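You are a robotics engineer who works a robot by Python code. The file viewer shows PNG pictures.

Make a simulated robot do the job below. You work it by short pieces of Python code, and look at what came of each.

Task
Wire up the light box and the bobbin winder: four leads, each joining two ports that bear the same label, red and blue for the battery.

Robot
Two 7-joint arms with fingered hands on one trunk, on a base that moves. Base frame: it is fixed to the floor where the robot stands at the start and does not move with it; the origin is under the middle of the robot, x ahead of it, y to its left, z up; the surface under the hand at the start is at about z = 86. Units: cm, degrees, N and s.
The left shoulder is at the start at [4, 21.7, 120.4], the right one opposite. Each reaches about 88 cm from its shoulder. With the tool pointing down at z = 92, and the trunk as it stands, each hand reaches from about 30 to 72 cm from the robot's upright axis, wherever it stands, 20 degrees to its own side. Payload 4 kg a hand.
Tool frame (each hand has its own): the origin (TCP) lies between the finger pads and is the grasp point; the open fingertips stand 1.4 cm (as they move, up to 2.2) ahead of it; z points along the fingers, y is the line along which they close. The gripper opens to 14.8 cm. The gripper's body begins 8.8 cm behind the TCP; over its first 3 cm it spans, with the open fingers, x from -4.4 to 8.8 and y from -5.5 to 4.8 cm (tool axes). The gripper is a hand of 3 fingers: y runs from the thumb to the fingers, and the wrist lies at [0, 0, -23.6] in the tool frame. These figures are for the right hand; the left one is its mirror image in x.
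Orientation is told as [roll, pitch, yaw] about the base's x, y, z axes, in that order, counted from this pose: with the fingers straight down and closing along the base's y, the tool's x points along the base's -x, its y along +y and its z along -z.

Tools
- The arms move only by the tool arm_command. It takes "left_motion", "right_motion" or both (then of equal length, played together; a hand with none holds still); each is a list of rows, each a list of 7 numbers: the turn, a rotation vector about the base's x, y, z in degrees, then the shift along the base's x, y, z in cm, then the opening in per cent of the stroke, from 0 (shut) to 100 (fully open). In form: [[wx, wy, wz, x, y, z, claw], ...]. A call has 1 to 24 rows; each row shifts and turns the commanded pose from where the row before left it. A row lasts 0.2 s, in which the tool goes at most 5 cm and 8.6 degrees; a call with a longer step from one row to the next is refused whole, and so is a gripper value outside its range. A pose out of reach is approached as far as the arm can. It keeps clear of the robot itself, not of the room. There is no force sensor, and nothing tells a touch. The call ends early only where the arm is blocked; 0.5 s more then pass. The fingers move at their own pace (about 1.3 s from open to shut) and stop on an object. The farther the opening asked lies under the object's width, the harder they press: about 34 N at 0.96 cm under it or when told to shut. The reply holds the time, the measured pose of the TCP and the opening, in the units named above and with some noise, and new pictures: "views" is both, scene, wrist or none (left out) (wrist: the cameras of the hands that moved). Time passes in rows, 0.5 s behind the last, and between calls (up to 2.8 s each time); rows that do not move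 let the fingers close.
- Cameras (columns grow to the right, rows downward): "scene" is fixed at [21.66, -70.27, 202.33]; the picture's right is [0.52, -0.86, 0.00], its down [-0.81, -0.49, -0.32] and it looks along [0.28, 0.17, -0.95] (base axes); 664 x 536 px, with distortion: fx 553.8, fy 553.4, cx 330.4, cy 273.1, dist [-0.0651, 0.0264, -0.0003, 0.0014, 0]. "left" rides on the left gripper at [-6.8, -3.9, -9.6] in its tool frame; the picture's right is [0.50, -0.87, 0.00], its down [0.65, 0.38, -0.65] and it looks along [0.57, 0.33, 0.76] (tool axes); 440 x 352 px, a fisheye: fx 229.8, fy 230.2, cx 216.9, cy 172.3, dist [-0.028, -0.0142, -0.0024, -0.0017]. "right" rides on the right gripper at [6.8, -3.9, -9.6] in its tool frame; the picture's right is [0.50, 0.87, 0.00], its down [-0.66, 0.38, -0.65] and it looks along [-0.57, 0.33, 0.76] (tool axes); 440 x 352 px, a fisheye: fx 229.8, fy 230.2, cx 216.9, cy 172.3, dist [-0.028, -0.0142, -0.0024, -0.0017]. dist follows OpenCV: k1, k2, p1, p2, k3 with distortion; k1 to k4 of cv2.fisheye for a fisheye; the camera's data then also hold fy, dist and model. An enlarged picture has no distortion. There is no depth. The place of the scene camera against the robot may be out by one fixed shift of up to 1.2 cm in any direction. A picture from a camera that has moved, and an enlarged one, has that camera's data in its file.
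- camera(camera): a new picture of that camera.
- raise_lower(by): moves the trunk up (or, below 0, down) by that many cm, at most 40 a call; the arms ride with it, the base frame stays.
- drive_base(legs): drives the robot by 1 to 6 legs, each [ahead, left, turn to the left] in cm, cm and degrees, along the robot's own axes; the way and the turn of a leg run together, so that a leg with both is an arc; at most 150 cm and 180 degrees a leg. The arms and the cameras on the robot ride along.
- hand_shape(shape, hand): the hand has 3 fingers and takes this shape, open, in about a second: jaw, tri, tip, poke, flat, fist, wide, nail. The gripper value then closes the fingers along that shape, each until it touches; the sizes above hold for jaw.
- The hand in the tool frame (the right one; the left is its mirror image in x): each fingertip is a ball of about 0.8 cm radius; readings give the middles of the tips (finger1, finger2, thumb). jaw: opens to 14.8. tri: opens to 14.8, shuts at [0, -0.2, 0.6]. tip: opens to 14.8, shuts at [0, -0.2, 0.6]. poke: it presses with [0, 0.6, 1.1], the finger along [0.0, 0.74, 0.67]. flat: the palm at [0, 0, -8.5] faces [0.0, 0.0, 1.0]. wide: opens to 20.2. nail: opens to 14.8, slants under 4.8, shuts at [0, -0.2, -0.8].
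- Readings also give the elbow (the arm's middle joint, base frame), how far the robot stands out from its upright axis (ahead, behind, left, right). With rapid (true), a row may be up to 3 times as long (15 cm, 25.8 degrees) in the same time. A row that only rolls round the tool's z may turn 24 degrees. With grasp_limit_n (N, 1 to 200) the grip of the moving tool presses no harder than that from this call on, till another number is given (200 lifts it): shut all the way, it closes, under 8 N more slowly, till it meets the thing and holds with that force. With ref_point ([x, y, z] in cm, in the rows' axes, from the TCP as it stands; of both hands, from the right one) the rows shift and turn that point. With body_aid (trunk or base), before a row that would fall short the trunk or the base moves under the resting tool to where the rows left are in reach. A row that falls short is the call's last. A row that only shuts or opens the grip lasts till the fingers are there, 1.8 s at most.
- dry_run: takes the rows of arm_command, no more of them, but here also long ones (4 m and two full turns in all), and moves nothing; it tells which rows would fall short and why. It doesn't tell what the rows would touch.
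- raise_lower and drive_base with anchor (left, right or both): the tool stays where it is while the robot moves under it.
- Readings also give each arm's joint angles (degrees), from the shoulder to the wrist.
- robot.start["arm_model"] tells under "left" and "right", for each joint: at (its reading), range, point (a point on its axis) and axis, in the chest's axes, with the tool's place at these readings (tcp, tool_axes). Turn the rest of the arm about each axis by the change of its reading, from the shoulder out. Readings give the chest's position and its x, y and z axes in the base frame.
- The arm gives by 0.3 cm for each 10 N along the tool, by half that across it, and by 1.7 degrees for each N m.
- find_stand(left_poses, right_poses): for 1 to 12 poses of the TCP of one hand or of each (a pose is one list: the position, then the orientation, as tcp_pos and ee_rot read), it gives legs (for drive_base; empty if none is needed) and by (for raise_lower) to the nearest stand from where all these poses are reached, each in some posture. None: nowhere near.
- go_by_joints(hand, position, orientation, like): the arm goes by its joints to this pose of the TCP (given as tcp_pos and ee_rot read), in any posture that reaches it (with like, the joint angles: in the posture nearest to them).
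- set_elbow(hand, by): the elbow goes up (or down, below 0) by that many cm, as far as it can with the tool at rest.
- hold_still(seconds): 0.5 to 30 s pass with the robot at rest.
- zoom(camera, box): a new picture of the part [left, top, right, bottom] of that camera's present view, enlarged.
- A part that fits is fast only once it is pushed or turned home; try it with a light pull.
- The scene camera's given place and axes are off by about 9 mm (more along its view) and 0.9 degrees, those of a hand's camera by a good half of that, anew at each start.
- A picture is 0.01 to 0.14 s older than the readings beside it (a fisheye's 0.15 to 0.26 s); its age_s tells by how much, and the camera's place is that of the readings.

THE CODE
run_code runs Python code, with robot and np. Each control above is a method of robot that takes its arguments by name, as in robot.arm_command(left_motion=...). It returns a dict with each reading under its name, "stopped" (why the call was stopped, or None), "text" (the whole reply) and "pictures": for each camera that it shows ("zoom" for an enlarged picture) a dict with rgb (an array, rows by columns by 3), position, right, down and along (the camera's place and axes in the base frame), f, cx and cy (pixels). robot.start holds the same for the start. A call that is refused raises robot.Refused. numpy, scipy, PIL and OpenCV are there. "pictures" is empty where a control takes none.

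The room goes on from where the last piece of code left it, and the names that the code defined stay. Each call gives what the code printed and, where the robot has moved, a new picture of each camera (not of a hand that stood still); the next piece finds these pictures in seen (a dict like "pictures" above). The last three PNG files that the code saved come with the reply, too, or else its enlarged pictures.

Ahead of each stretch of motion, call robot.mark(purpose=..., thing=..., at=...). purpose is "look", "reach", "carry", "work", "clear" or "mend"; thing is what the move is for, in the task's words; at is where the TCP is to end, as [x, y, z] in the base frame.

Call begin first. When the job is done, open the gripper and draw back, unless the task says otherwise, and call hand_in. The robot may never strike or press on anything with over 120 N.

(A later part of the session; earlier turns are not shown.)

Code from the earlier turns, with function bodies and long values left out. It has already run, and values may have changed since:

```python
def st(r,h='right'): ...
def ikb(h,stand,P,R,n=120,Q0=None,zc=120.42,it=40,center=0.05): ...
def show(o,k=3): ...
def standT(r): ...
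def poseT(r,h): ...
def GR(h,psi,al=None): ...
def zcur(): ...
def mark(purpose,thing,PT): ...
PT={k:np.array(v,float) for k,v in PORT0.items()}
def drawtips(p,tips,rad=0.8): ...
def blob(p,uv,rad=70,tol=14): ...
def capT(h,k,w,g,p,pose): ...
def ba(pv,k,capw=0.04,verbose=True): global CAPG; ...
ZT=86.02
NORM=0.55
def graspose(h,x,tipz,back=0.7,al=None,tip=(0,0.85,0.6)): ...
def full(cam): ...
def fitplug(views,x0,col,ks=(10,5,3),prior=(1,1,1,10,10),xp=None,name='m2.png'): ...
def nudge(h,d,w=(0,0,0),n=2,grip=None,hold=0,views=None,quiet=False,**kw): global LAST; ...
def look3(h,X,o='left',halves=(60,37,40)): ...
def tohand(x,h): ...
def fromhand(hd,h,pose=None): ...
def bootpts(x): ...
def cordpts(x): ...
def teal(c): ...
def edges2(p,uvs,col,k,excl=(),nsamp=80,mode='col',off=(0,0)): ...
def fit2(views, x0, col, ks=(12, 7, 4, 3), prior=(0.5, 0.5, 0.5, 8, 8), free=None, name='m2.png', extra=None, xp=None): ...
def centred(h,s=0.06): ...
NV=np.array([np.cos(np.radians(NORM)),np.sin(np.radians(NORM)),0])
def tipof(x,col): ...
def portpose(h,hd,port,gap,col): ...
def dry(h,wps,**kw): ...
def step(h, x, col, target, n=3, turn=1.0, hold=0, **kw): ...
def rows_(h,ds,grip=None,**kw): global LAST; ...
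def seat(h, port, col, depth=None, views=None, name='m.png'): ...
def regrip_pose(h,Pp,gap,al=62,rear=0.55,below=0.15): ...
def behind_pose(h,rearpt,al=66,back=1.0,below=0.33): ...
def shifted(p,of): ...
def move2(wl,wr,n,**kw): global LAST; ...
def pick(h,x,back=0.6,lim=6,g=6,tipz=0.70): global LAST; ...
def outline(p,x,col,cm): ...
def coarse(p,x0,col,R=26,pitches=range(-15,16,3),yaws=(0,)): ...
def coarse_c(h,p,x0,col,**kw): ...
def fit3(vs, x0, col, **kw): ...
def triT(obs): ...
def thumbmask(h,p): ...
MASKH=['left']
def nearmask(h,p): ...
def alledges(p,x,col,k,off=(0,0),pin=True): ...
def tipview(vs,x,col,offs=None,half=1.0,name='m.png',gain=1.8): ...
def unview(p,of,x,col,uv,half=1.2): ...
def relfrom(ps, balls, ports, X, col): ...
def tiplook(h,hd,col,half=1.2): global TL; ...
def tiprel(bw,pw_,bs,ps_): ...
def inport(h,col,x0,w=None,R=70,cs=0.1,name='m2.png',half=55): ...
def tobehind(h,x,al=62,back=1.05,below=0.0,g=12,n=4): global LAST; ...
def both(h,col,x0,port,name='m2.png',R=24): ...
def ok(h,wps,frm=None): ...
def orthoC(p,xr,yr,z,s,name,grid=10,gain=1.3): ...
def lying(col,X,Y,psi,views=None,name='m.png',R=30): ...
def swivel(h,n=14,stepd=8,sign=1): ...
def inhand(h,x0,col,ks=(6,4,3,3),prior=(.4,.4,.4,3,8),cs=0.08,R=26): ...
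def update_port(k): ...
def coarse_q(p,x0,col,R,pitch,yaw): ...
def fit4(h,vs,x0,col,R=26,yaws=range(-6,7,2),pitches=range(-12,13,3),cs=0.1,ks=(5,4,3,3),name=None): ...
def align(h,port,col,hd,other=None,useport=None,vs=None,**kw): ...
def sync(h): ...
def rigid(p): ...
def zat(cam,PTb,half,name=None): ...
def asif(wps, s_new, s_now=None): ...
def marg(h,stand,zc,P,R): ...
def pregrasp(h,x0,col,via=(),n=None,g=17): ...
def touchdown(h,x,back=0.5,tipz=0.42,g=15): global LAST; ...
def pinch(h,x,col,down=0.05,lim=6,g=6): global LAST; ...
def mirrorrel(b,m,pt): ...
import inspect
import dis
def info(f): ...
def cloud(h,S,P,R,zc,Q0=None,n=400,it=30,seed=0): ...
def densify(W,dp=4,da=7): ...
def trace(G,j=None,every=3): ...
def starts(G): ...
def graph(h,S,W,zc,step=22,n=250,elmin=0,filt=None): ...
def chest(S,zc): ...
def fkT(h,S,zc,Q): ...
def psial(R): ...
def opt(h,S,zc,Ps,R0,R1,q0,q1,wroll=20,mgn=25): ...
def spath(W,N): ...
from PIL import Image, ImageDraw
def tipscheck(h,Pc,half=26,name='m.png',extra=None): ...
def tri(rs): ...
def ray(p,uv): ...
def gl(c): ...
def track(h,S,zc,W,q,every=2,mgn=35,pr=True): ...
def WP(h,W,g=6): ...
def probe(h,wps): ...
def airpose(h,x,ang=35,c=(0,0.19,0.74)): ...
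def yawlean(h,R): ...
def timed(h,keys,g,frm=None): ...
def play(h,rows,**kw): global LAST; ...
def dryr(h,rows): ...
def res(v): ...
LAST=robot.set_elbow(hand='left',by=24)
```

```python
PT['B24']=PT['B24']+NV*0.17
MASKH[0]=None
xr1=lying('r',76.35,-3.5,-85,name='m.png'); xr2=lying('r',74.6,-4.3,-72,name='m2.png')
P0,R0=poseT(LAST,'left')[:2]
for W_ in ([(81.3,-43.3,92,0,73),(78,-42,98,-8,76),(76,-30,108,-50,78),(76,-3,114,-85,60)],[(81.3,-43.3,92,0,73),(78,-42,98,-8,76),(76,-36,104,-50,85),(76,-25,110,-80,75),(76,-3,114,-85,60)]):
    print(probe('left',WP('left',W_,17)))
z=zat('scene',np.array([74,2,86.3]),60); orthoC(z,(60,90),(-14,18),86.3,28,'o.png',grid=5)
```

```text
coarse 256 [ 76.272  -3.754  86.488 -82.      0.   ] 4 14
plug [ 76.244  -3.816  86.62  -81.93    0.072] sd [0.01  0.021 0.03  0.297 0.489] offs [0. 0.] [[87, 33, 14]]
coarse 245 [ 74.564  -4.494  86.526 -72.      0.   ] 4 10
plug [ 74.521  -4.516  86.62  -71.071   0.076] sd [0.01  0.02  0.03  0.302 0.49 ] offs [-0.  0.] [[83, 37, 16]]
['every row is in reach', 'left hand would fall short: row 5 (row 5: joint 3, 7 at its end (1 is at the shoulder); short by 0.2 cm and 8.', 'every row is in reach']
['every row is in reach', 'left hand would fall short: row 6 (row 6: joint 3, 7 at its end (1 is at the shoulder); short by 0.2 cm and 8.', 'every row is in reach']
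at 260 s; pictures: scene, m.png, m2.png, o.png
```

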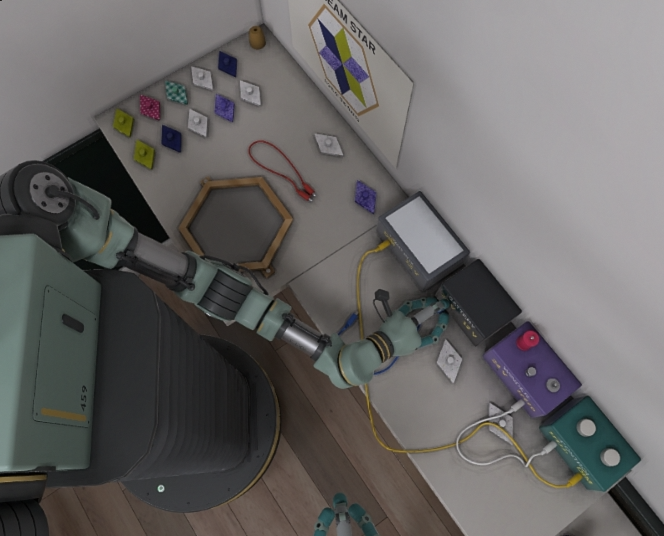

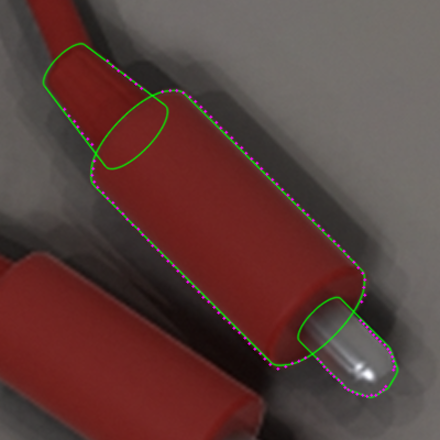

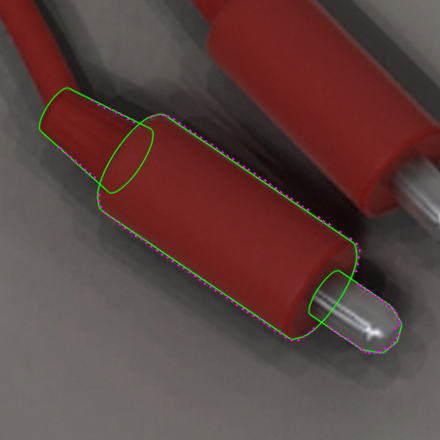

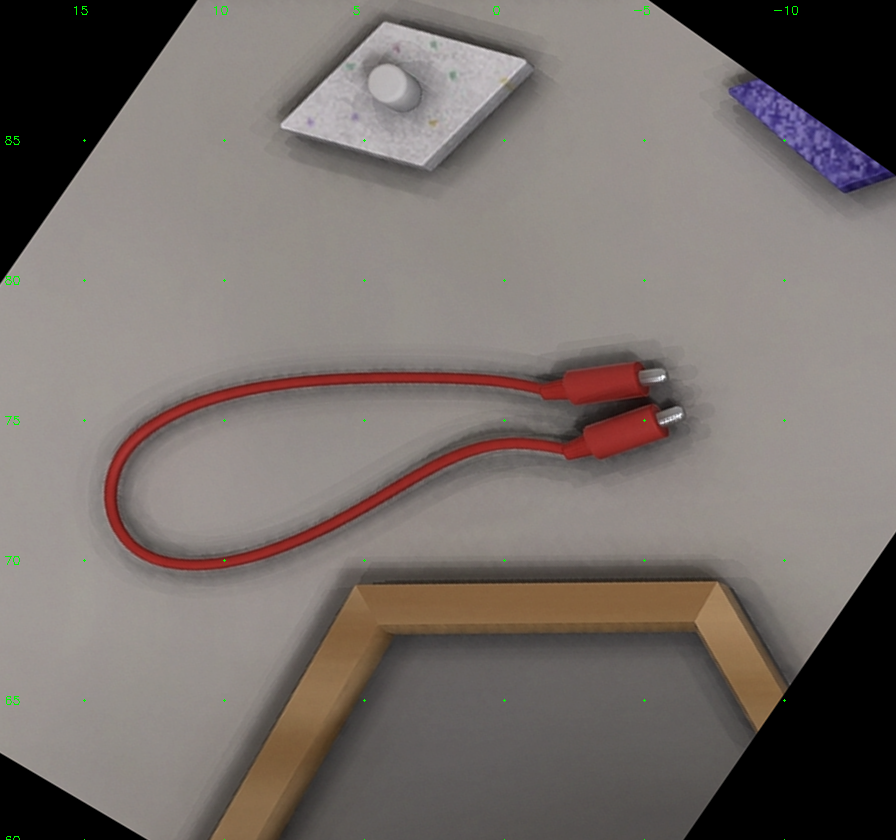

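```python
mark('clear','blue lead, let go and draw back',np.array([76,-3,114.]))
rr=timed('left',[(3,81.3,-43.3,92,0,73),(6,78,-42,98,-8,76),(12,76,-35,104,-48,84),(17,76,-22,110,-78,76),(23,76,-3,114,-84,60)],17); t_=dryr('left',rr); print(t_)
if t_.startswith('every'):
    play('left',rr)
    mark('reach','blue lead, second plug',np.array([66,-34.6,87.3]))
    LAST=robot.raise_lower(by=-13); print(LAST['stopped'],zcur()); st(LAST,'left'); st(LAST,'right')
    z=zat('scene',np.array([72,-42,86.3]),85); orthoC(z,(52,90),(-64,-22),86.4,24,'o.png',grid=5)
```

```text
rows 23 max step 4.26 max turn 7.8
every row is in reach
t 265.6 stopped None left tcp [68.64, -33.09, 113.91] T [ 76.147  -2.842 113.91 ] rot [-60.2, -0.2, -17.6] w 2.41
   tips [[-1.75, 0.96, 0.6], [1.68, 0.97, 0.56], [-0.01, -2.04, 0.67]] q [20.9, 99.8, -46.8, 95.9, -25.1, 55.7, -114.6] elbow [ 50.648  27.497 137.64 ]
None 120.28
t 268.0 stopped None left tcp [68.58, -33.19, 100.88] T [ 76.132  -2.958 100.88 ] rot [-60.2, -0.2, -17.6] w 2.41
   tips [[-1.75, 0.96, 0.6], [1.68, 0.97, 0.56], [-0.01, -2.04, 0.67]] q [24.0, 99.2, -49.1, 95.8, -26.5, 55.9, -113.7] elbow [ 50.066  27.33  124.47 ]
t 268.0 stopped None right tcp [15.71, -74.76, 100.79] T [ 44.326 -62.218 100.79 ] rot [-55.0, -0.5, 129.5] w 2.56
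   tips [[1.73, 1.0, 0.68], [-1.84, 1.0, 0.6], [0.02, -2.05, 0.56]] q [112.1, 60.0, -133.8, 98.5, -34.8, 62.4, -114.2] elbow [  9.808 -77.277 125.75 ]
at 268 s; pictures: scene, right, left, o.png
```

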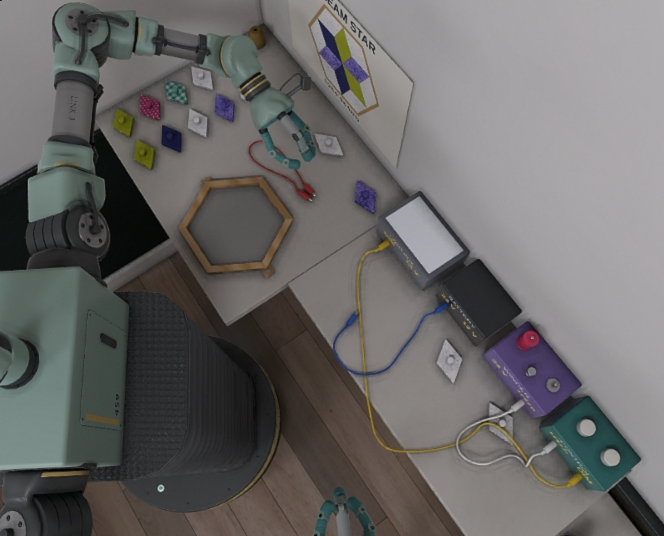

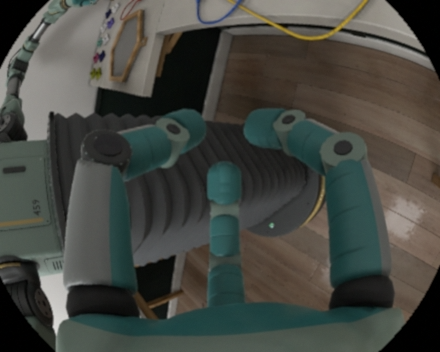

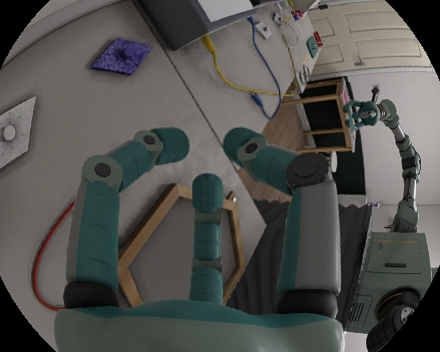

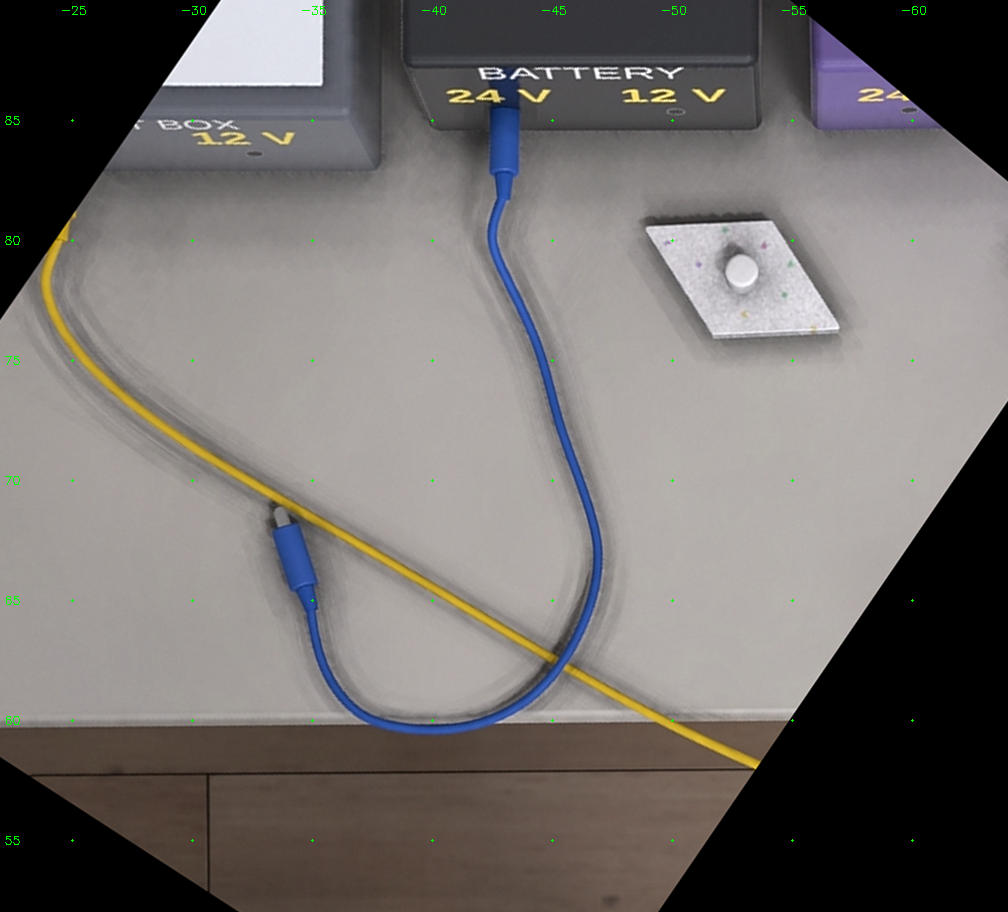

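```python
AL=55; MASKH[0]=None
xb2=lying('b',66.8,-34.2,15)
update_port('W24'); print(PT['W24'])
Pg,Rg=graspose('right',xb2,ZT+0.42,back=0.5)
via=[(np.array([55,-46,99.]),GR('right',38,55),17)]
wps=via+[(Pg+[-1,0,4.5],Rg,17),(Pg,Rg,17),(Pg+[0,0,5],Rg,6),(np.array([70,-50,95.]),GR('right',5,55),6),(np.array([77,-59.7,91.]),GR('right',0.5,55),6),(np.array([82.5,-59.7,89.6]),GR('right',0.5,55),6),(np.array([81,-59.7,89.3]),GR('right',0.5,62),6)]
print(probe('right',wps))
S=standT(LAST)
for P_,R_,g_ in (wps[2],wps[-2],wps[-1]): print(show(ikb('right',S,P_,R_,zc=zcur()),4))
```

```text
coarse 294 [ 66.747 -34.343  86.586  18.      0.   ] 2 8
plug [ 66.734 -34.328  86.62   18.064  -0.053] sd [0.013 0.008 0.03  0.225 0.493] offs [-0.  0.] [[87, 40, 18]]
W24 moved [ 0.072 -0.049  0.   ] 0.67
[ 84.564 -59.78   89.102]
['every row is in reach', 'every row is in reach', 'every row is in reach']
[(37, [72, 14, -105, 107, 27, -57, -89], [35, -64, 108]), (2, [97, -2, -140, 107, 162, 54, 114], [42, -57, 122])]
[(35, [77, 12, -100, 54, 61, -24, -137], [37, -63, 112]), (33, [77, 12, -101, 54, -131, 24, 32], [37, -63, 112]), (10, [90, 5, -137, 54, 23, -7, -73], [40, -61, 118]), (4, [50, -19, 17, 54, 25, -65, 158], [39, -46, 100])]
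[(40, [70, 17, -92, 63, 35, -23, -120], [34, -65, 108]), (12, [60, 15, -69, 63, -152, 32, 19], [33, -63, 103]), (10, [42, -11, 0, 63, 37, -58, 162], [35, -49, 96]), (6, [88, 9, -135, 63, 158, 20, 133], [38, -63, 117])]
at 268 s; pictures: scene, m.png
```

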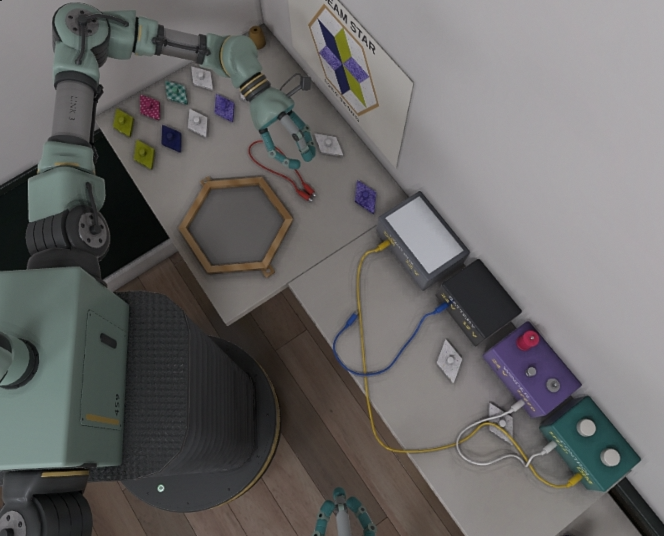

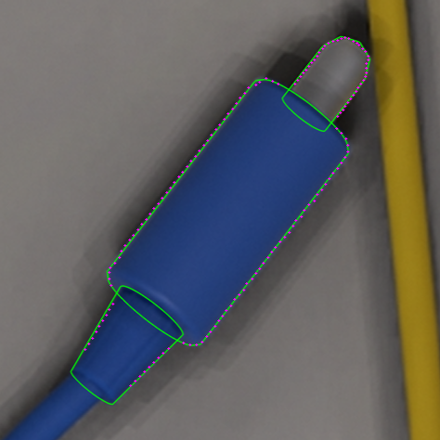

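```python
x=pregrasp('right',xb2,'b',via=via,n=13)
```

```text
10 every row is in reach
t 271.2 stopped None right tcp [46.94, -58.08, 89.12] T [ 66.266 -34.43   89.12 ] rot [-54.9, 0.2, 84.6] w 2.56
   tips [[1.73, 1.0, 0.68], [-1.84, 1.0, 0.6], [0.02, -2.05, 0.56]] q [94.0, 5.7, -129.9, 111.0, 17.6, -54.8, -53.5] elbow [ 39.881 -60.461 120.54 ]
   err [ 0.012  0.054 -0.24 ] [-0.221  0.033  0.136]
coarse 184 [ 66.788 -34.389  86.599  18.064  -0.053] 2 -4
plug [ 66.836 -34.313  86.52   17.747  -0.215] sd [0.041 0.06  0.084 0.439 0.483] offs [0. 0.] [[50, 26, 16]]
tips-plug [[-0.58, -1.67, 1.4], [-0.68, 1.9, 1.43], [1.06, 0.06, 3.96]]
at 271 s; pictures: scene, right, m.png
```

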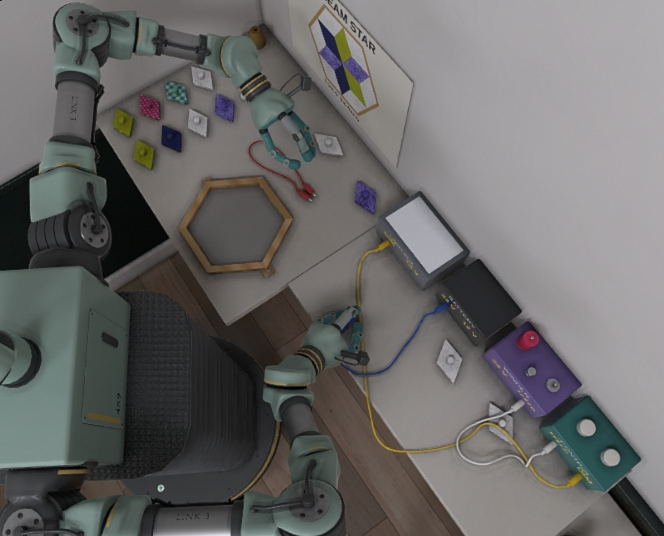

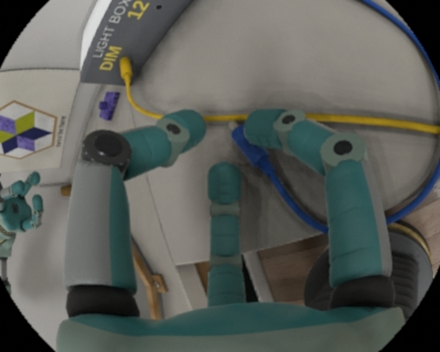

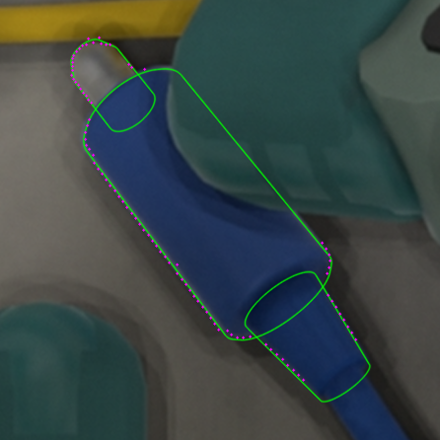

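```python
dfl=touchdown('right',x,back=0.6)
a=zat('right',x[:3],70); Image.fromarray(a['rgb']).save('s.png')
```

```text
t 272.5 stopped None right tcp [46.87, -58.14, 87.62] T [ 66.226 -34.513  87.62 ] rot [-55.5, 0.0, 84.3] w 2.09
   tips [[1.48, 0.53, 0.44], [-1.45, 0.57, 0.48], [0.01, -1.9, 0.66]] q [91.2, 5.8, -130.0, 109.2, 15.5, -54.9, -53.3] elbow [ 39.72  -60.967 118.88 ]
aim [ 66.233 -34.506  87.339]
[[ 66.741 -35.902  86.934]
 [ 65.85  -33.111  86.878]
 [ 67.771 -34.025  88.812]]
give of the low tips [0.425 0.385]
at 273 s; pictures: scene, right, s.png
```

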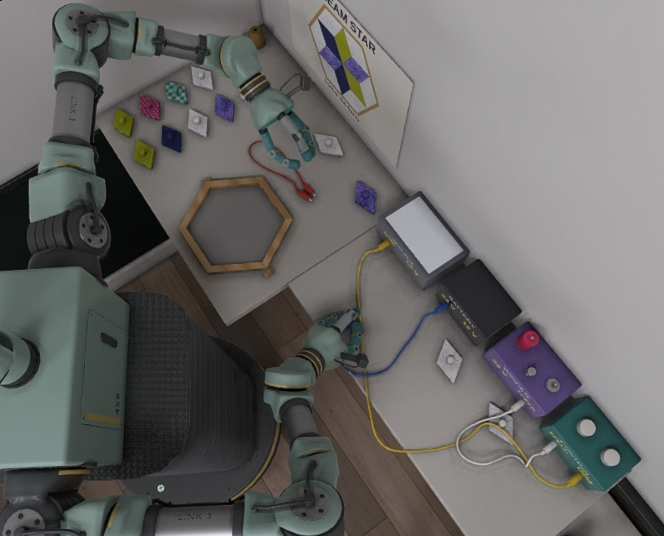

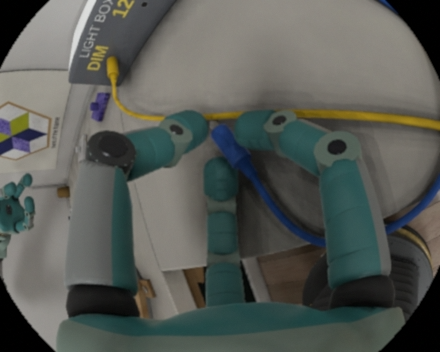

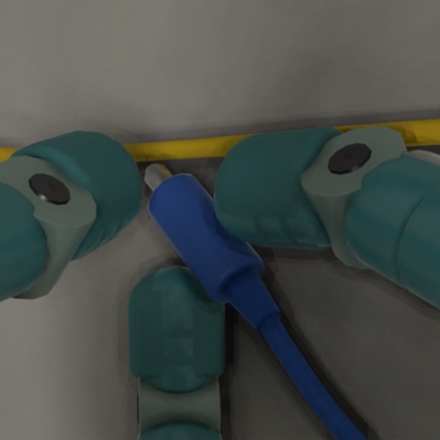

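```python
x=pinch('right',x,'b',down=0.0)
```

```text
t 278.2 stopped None right tcp [46.95, -58.27, 87.36] T [ 66.352 -34.6    87.36 ] rot [-55.2, 0.1, 84.2] w 1.66
   tips [[1.21, 0.31, 0.36], [-1.24, 0.31, 0.42], [-0.03, -1.04, 0.32]] q [91.1, 5.7, -130.2, 108.9, 15.5, -54.8, -53.4] elbow [ 39.71  -60.644 118.54 ]
coarse 99 [ 67.04  -34.368  86.712  17.747   5.785] -4 -14
plug [ 67.067 -34.325  86.67   19.814   2.842] sd [0.039 0.067 0.087 1.032 1.87 ] offs [-0.  0.] [[21, 12, 16]]
tips-plug (fwd,left,up) [[-0.69, -1.23, 0.23], [-0.55, 1.22, 0.19], [0.09, -0.02, 1.36]]
inhand (array([-0.044,  0.13 ,  1.022]), array([-0.035, -0.61 ,  0.791]))
at 278 s; pictures: scene, right, m.png
```

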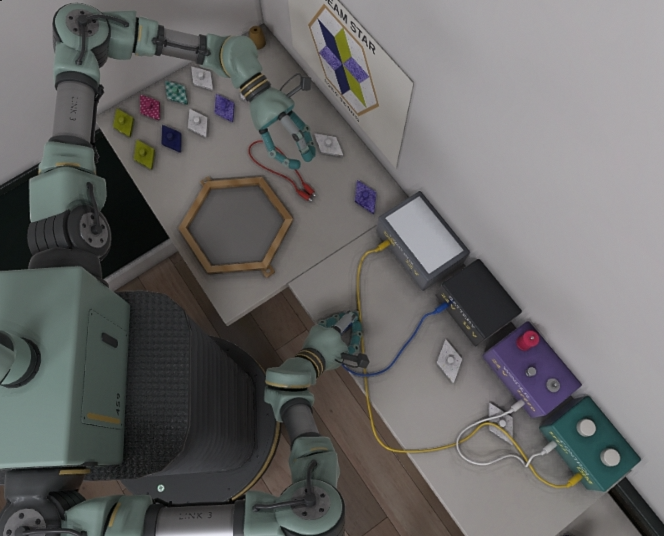

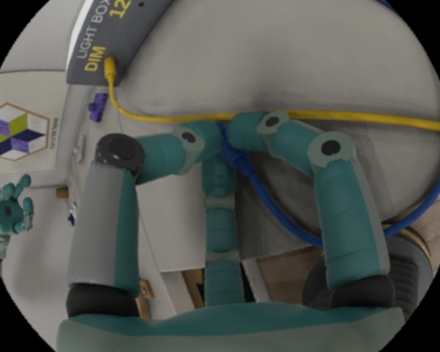

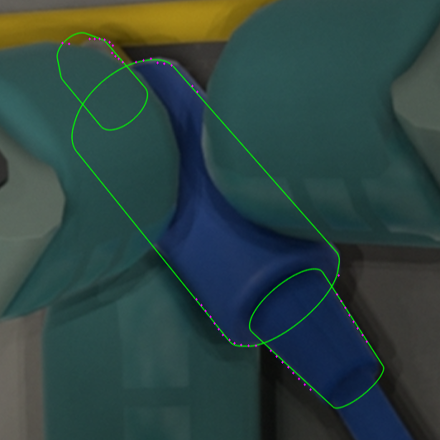

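```python
HD=tohand(x,'right')
mark('carry','blue lead, second plug to the winder 24 V port',PT['W24']-NV*4.4)
P0,R0=poseT(LAST,'right')[:2]
play('right',timed('right',[(5,P0[0]+0.2,P0[1]-0.8,P0[2]+4,17,55)],6))
x=inhand('right',fromhand(HD,'right'),'b',ks=(6,4,3,3))
hd=tohand(x,'right'); print(np.linalg.norm(hd[0]-HD[0]))
if np.linalg.norm(hd[0]-HD[0])<0.35:
    HD=hd
    P2,R2_=portpose('right',HD,PT['W24'],1.4,'b'); ps2,al2=yawlean('right',R2_); print(P2,ps2,al2)
    rr=timed('right',[(5,67.5,-44,97,12,56),(10,71,-55,96.5,5,55),(15,77,P2[1],92,ps2,al2),(20,*P2,ps2,al2)],6); t_=dryr('right',rr); print(t_)
    if t_.startswith('every'):
        play('right',rr)
        x,Pp,rel,vs=align('right','W24','b',HD,R=36)
```

```text
rows 5 max step 1.21 max turn 0.24
t 280.0 stopped None right tcp [46.73, -59.06, 91.27] T [ 66.466 -35.412  91.27 ] rot [-54.9, -0.1, 83.3] w 1.63
   tips [[1.3, 0.38, 0.35], [-1.22, 0.39, 0.4], [-0.03, -1.04, 0.32]] q [97.0, 6.6, -129.1, 112.6, 20.6, -54.6, -53.6] elbow [ 39.431 -61.104 122.58 ]
coarse 90 [ 67.134 -35.172  90.535  18.904   2.549] 4 2
plug [ 67.135 -35.214  90.56   21.474  -2.269] sd [0.038 0.068 0.093 0.753 1.53 ] offs [ 0. -0.] [[20, 13, 13]]
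tips-plug (fwd,left,up) [[-0.73, -1.24, 0.2], [-0.49, 1.27, 0.16], [0.16, 0.02, 1.38]]
inhand (array([0.006, 0.179, 0.979]), array([-0.08 , -0.54 ,  0.838]))
0.082742028576764
[ 80.193 -59.759  89.783] -4.01601713224224 57.17772574487221
rows 20 max step 2.7 max turn 2.42
every row is in reach
t 285.0 stopped None right tcp [49.46, -86.81, 89.77] T [ 80.078 -59.748  89.77 ] rot [-57.1, -0.1, 62.3] w 1.63
   tips [[1.3, 0.38, 0.35], [-1.22, 0.39, 0.4], [-0.03, -1.04, 0.32]] q [91.7, 11.0, -131.7, 69.6, 18.7, -24.0, -63.1] elbow [ 37.65  -63.596 118.98 ]
joint [82.0, 29.0] [ 80.795 -59.813  88.996  -1.534  -3.076]
plug [ 80.806 -59.808  88.988  -1.822  -2.762] sd [0.072 0.059 0.101 1.077 1.755] offs [-0.     0.    -0.008  0.018] [[19, 8, 12], [0, 26, 0]]
  view right port [ 84.564 -59.969  88.924] score 0.74 used
  view scene port [ 84.564 -59.809  89.124] score 0.67 used
port [ 84.613 -59.948  88.884] tip [ 83.05  -59.879  88.88 ] port-tip (ahead,left,up) [ 1.563 -0.084  0.003] yaw err -2.4 pitch -2.8
inhand (array([0.009, 0.259, 1.039]), array([-0.04 , -0.502,  0.864])) tips-plug [[-0.69, -1.27, 0.27], [-0.56, 1.25, 0.24], [0.1, 0.03, 1.48]]
at 285 s; pictures: scene, right, m.png, m2.png
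```

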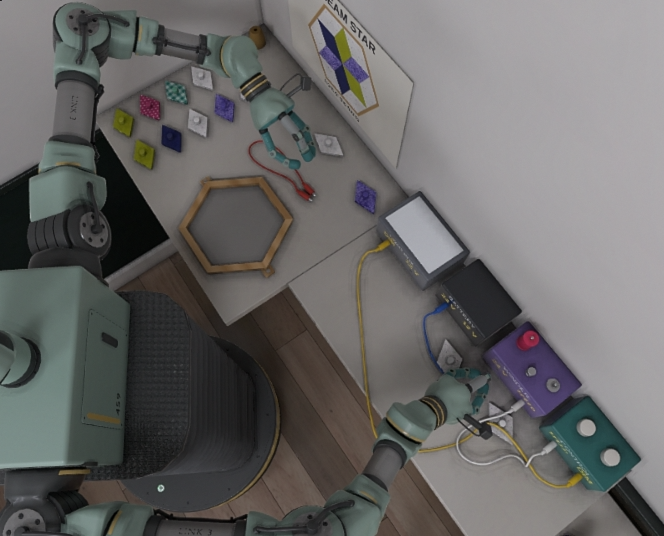

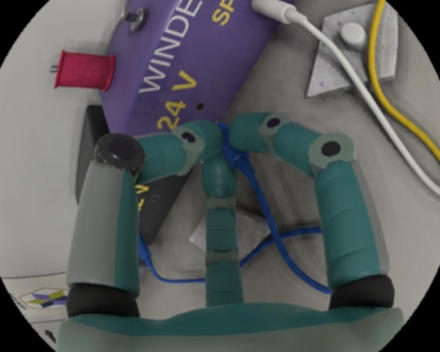

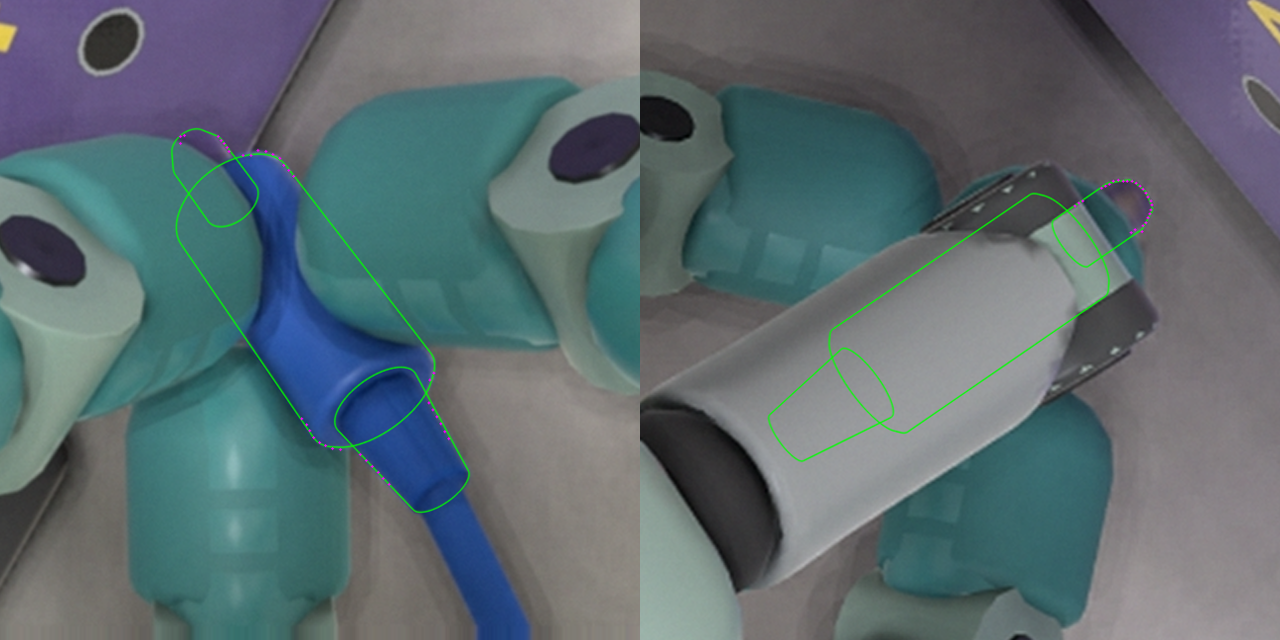

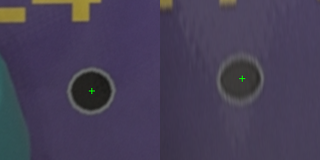

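```python
HD=tohand(x,'right')
mark('work','blue lead: plug into the winder 24 V port',poseT(LAST,'right')[0]+np.array([2.4,0,0]))
step('right',x,'b',Pp-NV*0.35)
x=tiplook('right',HD,'b')
```

```text
t 286.4 stopped None right tcp [50.57, -87.39, 89.6] T [ 81.327 -59.835  89.6  ] rot [-59.9, 0.0, 64.8] w 1.63
   tips [[1.3, 0.38, 0.35], [-1.22, 0.39, 0.4], [-0.03, -1.04, 0.32]] q [87.7, 11.7, -126.9, 64.8, 10.8, -20.0, -64.6] elbow [ 37.372 -63.761 116.7  ]
   asked [ 1.171 -0.196 -0.141] went [ 1.249 -0.087 -0.17 ] turn [-0.239 -2.792  2.497]
px/cm 251.1096814520921 scale 2.7149321266968327
px/cm 250.46141492036378 scale 4.195804195804196
at 287 s; pictures: scene, right, m.png
```

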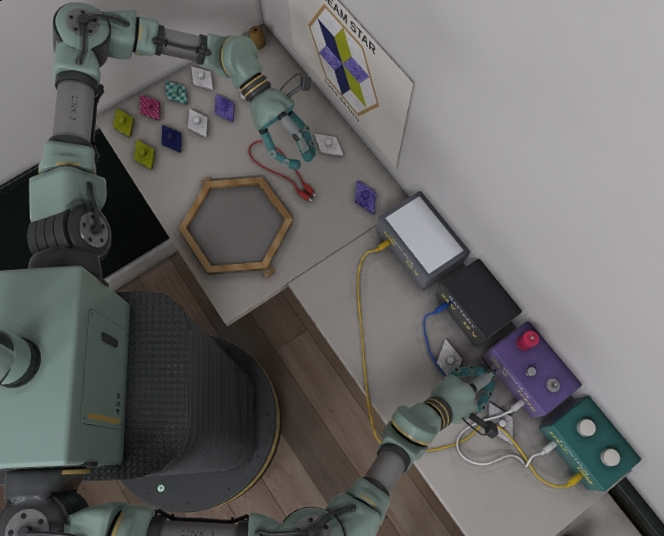

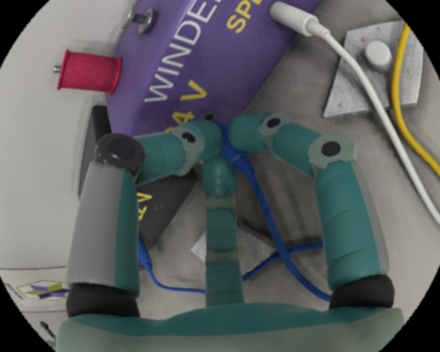

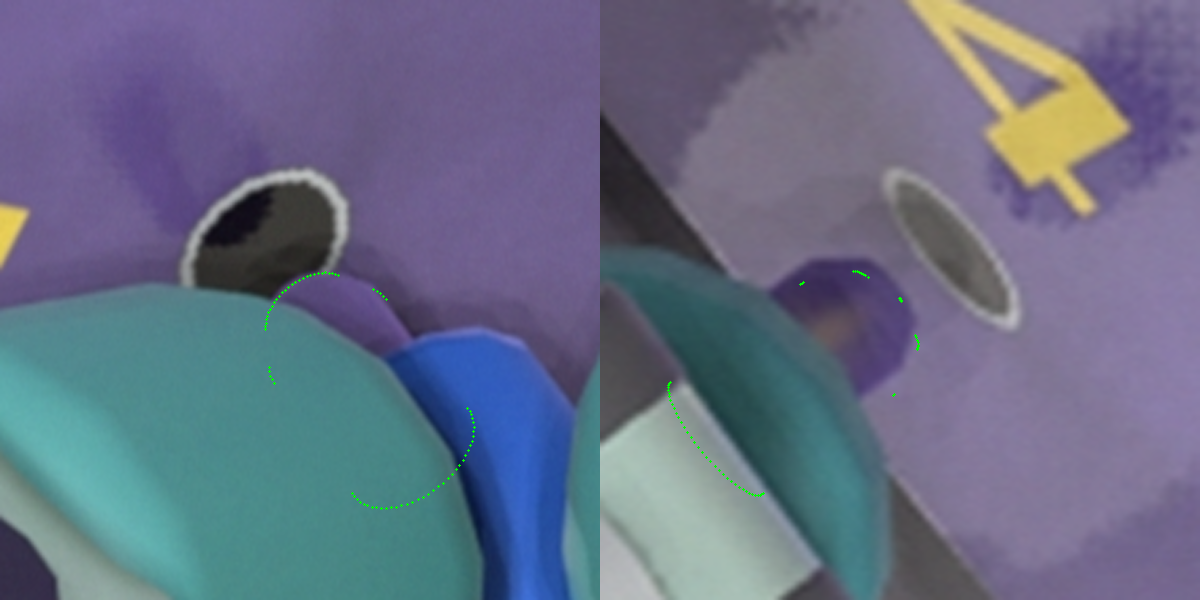

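```python
d=tiprel((333,343),(265,241),(246,327),(352,249))
if abs(d[1])<0.25 and abs(d[2])<0.25:
    rows_('right',[(0.05,d[1],d[2]+0.02),(0.15,0,0),(0.25,0,0),(0.3,0,0),(d[0]+0.75-0.75,0,0)])
    seat('right','W24','b')
```

```text
port-tip [ 0.285 -0.025  0.035] resid [0.005 0.033 0.033 0.004]
t 290.1 stopped None right tcp [51.51, -87.77, 89.84] T [ 82.34  -59.807  89.84 ] rot [-59.8, 0.0, 64.9] w 1.64
   tips [[1.23, 0.51, 0.36], [-1.22, 0.39, 0.4], [-0.03, -1.04, 0.32]] q [87.4, 10.0, -127.6, 61.1, 11.2, -17.4, -65.0] elbow [ 38.277 -62.885 116.76 ]
   asked [ 1.035 -0.025  0.055] went [1.014 0.018 0.24 ] turn [0.003 0.1   0.1  ]
at 290 s; pictures: scene, right, m.png
```

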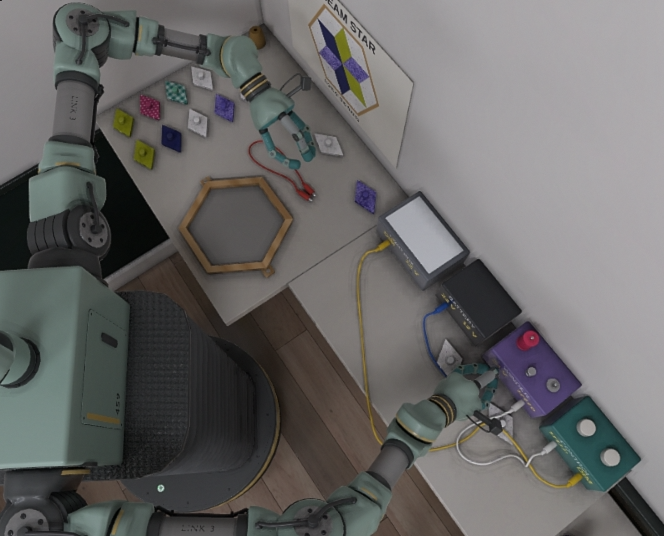

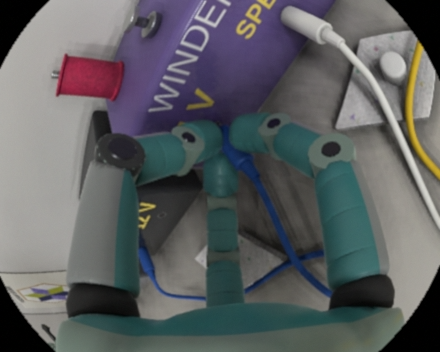

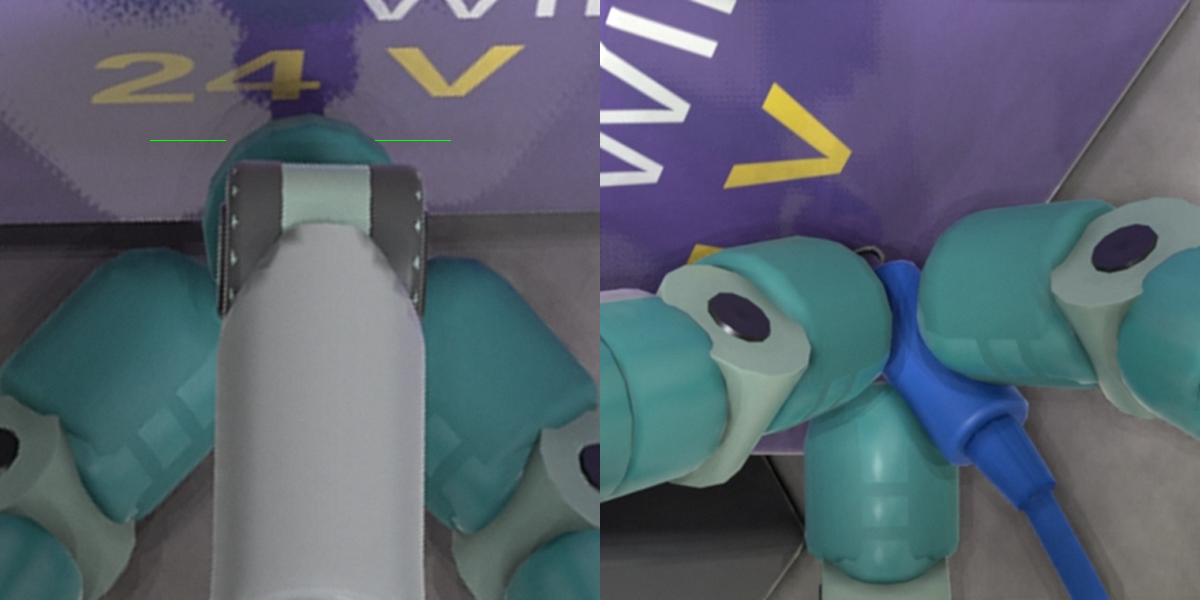

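```python
x=inhand('right',fromhand(HD,'right'),'b')
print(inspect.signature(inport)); 
print('gap body-face', (Pp-x[:3])@NV-1.3, 'port',Pp)
dis.dis(tobehind)
```

```text
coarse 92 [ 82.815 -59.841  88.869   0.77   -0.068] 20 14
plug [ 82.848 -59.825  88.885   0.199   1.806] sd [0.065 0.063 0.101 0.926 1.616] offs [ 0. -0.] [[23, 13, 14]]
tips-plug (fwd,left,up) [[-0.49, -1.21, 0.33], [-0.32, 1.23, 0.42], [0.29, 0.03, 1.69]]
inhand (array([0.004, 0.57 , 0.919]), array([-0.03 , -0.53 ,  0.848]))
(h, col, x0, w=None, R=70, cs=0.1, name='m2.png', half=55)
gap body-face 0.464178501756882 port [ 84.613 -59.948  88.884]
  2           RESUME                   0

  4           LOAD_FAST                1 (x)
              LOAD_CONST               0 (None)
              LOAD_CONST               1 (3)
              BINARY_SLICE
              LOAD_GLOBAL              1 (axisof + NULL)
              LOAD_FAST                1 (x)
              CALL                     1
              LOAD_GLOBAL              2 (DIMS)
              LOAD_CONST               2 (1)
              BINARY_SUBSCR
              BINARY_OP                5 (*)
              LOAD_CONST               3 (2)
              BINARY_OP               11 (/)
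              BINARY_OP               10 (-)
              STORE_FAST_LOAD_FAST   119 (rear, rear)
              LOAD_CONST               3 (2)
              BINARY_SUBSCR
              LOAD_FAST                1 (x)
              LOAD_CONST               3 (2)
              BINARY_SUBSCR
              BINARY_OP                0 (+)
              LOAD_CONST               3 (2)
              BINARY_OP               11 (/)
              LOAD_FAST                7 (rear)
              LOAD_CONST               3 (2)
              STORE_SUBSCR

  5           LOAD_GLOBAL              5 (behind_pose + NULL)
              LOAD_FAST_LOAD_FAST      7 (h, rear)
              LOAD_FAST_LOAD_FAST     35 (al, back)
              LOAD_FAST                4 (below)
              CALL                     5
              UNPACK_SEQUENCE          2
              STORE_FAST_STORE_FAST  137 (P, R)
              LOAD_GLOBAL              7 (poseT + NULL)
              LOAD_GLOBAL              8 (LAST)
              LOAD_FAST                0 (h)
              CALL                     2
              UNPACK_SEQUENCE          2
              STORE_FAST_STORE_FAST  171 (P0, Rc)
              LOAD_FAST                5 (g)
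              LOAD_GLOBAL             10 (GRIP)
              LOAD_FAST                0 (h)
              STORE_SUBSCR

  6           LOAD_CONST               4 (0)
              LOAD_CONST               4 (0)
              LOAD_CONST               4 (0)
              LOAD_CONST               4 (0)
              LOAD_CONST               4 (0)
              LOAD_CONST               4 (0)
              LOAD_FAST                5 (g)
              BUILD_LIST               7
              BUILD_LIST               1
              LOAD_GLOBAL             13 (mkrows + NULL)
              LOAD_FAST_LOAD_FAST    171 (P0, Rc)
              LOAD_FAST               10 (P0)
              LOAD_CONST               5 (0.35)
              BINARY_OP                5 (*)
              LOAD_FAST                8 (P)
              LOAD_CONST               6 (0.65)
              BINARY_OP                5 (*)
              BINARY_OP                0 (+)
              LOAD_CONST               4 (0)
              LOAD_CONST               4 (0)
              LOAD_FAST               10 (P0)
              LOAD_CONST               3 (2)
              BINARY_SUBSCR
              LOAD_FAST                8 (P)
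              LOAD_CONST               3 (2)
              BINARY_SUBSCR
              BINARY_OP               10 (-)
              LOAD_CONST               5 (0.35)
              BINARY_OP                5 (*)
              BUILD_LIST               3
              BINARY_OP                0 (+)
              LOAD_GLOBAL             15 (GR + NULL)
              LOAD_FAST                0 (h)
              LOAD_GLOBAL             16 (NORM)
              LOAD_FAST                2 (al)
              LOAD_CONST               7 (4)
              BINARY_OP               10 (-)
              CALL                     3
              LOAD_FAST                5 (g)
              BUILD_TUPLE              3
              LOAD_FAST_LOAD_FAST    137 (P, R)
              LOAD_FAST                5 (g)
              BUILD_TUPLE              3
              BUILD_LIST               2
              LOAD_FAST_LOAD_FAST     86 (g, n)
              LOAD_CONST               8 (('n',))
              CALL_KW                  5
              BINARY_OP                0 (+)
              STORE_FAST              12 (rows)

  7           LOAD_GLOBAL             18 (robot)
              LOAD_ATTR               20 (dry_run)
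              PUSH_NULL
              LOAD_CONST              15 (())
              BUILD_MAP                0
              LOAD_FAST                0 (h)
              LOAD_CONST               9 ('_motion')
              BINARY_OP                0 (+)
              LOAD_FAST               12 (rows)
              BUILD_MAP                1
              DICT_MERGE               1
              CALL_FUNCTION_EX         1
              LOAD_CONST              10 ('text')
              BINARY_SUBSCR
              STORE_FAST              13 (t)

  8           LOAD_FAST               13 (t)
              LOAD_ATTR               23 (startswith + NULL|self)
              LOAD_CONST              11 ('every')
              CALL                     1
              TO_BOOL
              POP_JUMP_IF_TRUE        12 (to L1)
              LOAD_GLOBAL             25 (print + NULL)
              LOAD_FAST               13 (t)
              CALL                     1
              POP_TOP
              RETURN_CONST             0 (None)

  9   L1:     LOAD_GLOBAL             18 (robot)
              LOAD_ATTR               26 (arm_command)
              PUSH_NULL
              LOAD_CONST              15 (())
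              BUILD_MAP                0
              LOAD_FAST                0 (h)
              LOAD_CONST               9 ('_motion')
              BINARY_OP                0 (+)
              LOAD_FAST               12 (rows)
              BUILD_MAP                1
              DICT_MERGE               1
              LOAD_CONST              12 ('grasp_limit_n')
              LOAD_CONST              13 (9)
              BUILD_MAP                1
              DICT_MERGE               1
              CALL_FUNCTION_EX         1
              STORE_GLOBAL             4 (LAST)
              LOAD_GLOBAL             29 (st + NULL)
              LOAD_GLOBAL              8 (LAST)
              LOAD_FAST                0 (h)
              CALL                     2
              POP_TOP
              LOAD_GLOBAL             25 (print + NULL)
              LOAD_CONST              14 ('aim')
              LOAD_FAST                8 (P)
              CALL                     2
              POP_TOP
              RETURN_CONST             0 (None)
at 292 s; pictures: m.png
```

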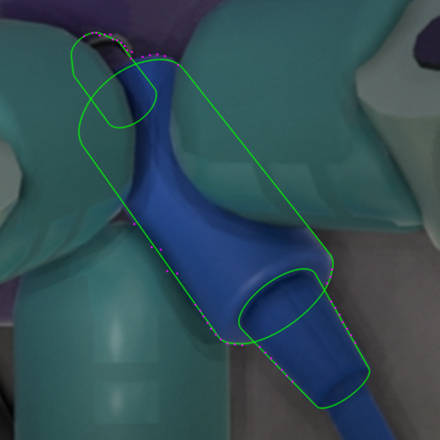

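```python
P0,R0=poseT(LAST,'right')[:2]
Rn=GR('right',NORM,66); Pn=x[:3]-Rn@np.array([0,-0.12,1.08]); print(P0,Pn)
rows=[[0,0,0,0,0,0,14]]+timed('right',[(3,*Pn,NORM,66)],14)
t_=dryr('right',rows); print(t_)
play('right',rows)
x0=x.copy(); x0[2]-=0.2; x0[4]=7
x=inhand('right',x0,'b')
print('gap body-face', (Pp-x[:3])@NV-1.3)
seat('right','W24','b',name='m2.png')
```

```text
[ 82.34  -59.807  89.84 ] [ 81.812 -59.835  89.214]
rows 3 max step 0.39 max turn 3.14
every row is in reach
t 296.3 stopped None right tcp [51.21, -87.73, 89.08] T [ 82.05  -59.891  89.08 ] rot [-65.8, 0.0, 66.9] w 2.22
   tips [[1.61, 0.85, 0.61], [-1.55, 1.01, 0.6], [0.0, -1.76, 0.63]] q [79.0, 14.8, -113.7, 61.8, -4.2, -18.6, -65.9] elbow [ 35.929 -64.304 112.16 ]
coarse 186 [ 82.893 -59.763  88.776   0.199   4.   ] -8 0
plug [ 82.786 -59.859  88.888   1.623   1.534] sd [0.059 0.05  0.066 0.739 0.84 ] offs [-0.  0.] [[71, 16, 12]]
tips-plug (fwd,left,up) [[-0.56, -1.62, -0.83], [-0.57, 1.54, -0.98], [0.56, -0.04, 1.54]]
inhand (array([-0.026, -0.127,  0.751]), array([-0.02 , -0.434,  0.901]))
gap body-face 0.5261291044418364
at 296 s; pictures: scene, right, m.png, m2.png
```

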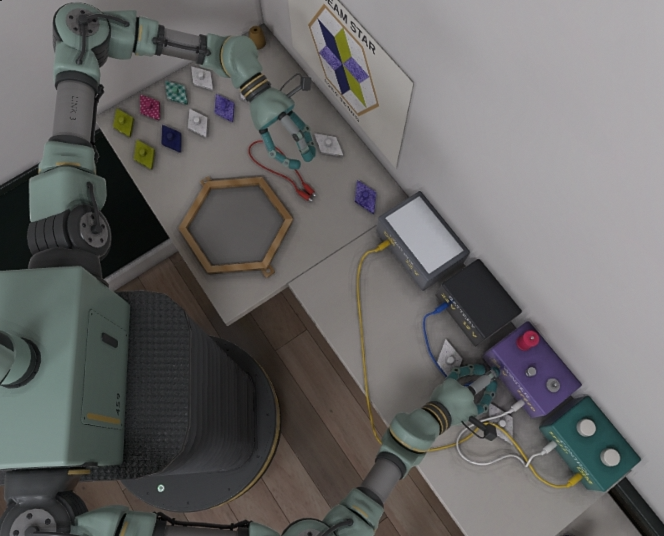

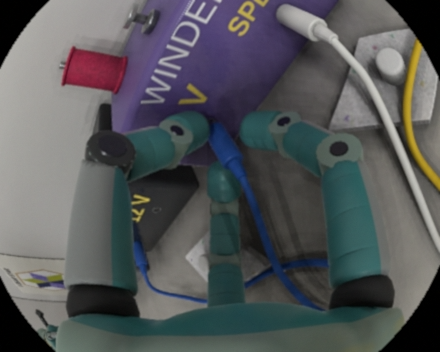

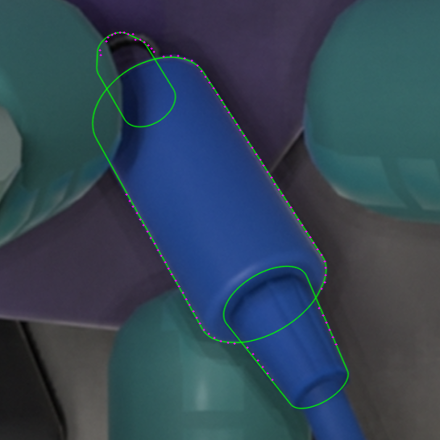

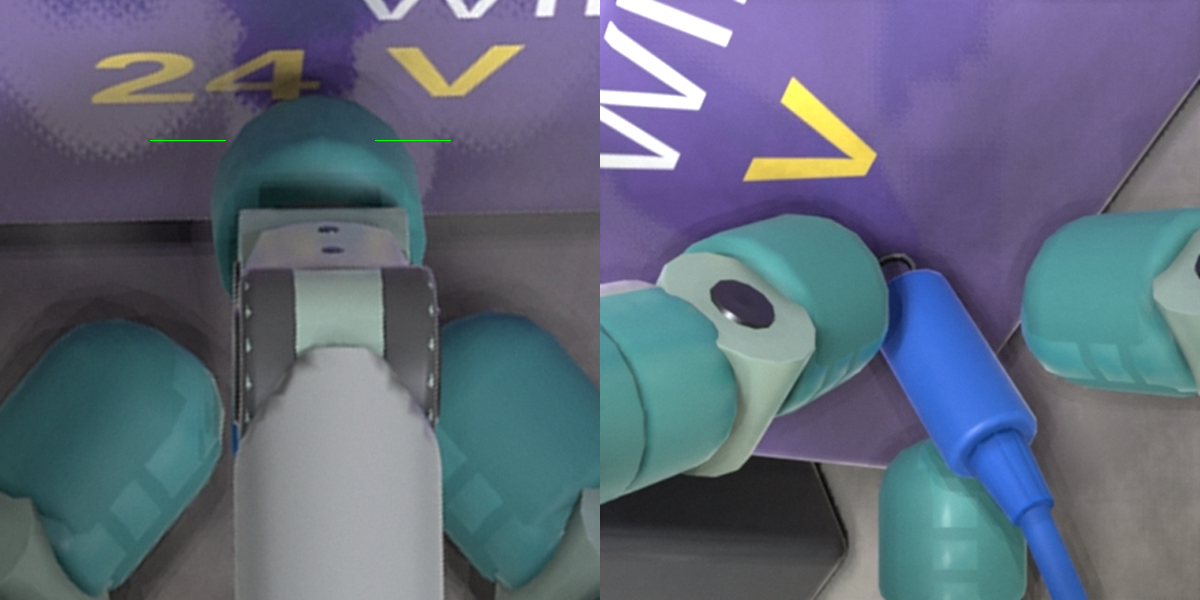

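```python
rows_('right',[(-0.2,0.1,0.12,12),(0,0,0,7),(0,0,0,2),(0.1,0,0,2),(0.2,0,0,2),(0.2,0,0,2),(0.2,0,0,2),(0.2,0,0,2)],grasp_limit_n=14)
seat('right','W24','b')
```

```text
t 298.9 stopped None right tcp [51.29, -87.72, 89.26] T [ 82.119 -59.849  89.26 ] rot [-65.8, 0.1, 66.8] w 1.78
   tips [[1.11, 0.49, 0.33], [-1.08, 0.7, 0.33], [0.01, -1.14, 0.24]] q [79.2, 14.2, -113.9, 60.8, -3.9, -18.0, -66.0] elbow [ 35.889 -64.212 112.29 ]
   asked [0.7  0.1  0.12] went [0.07  0.041 0.18 ] turn [-0.1   -0.001 -0.1  ]
at 299 s; pictures: scene, right, m.png
```

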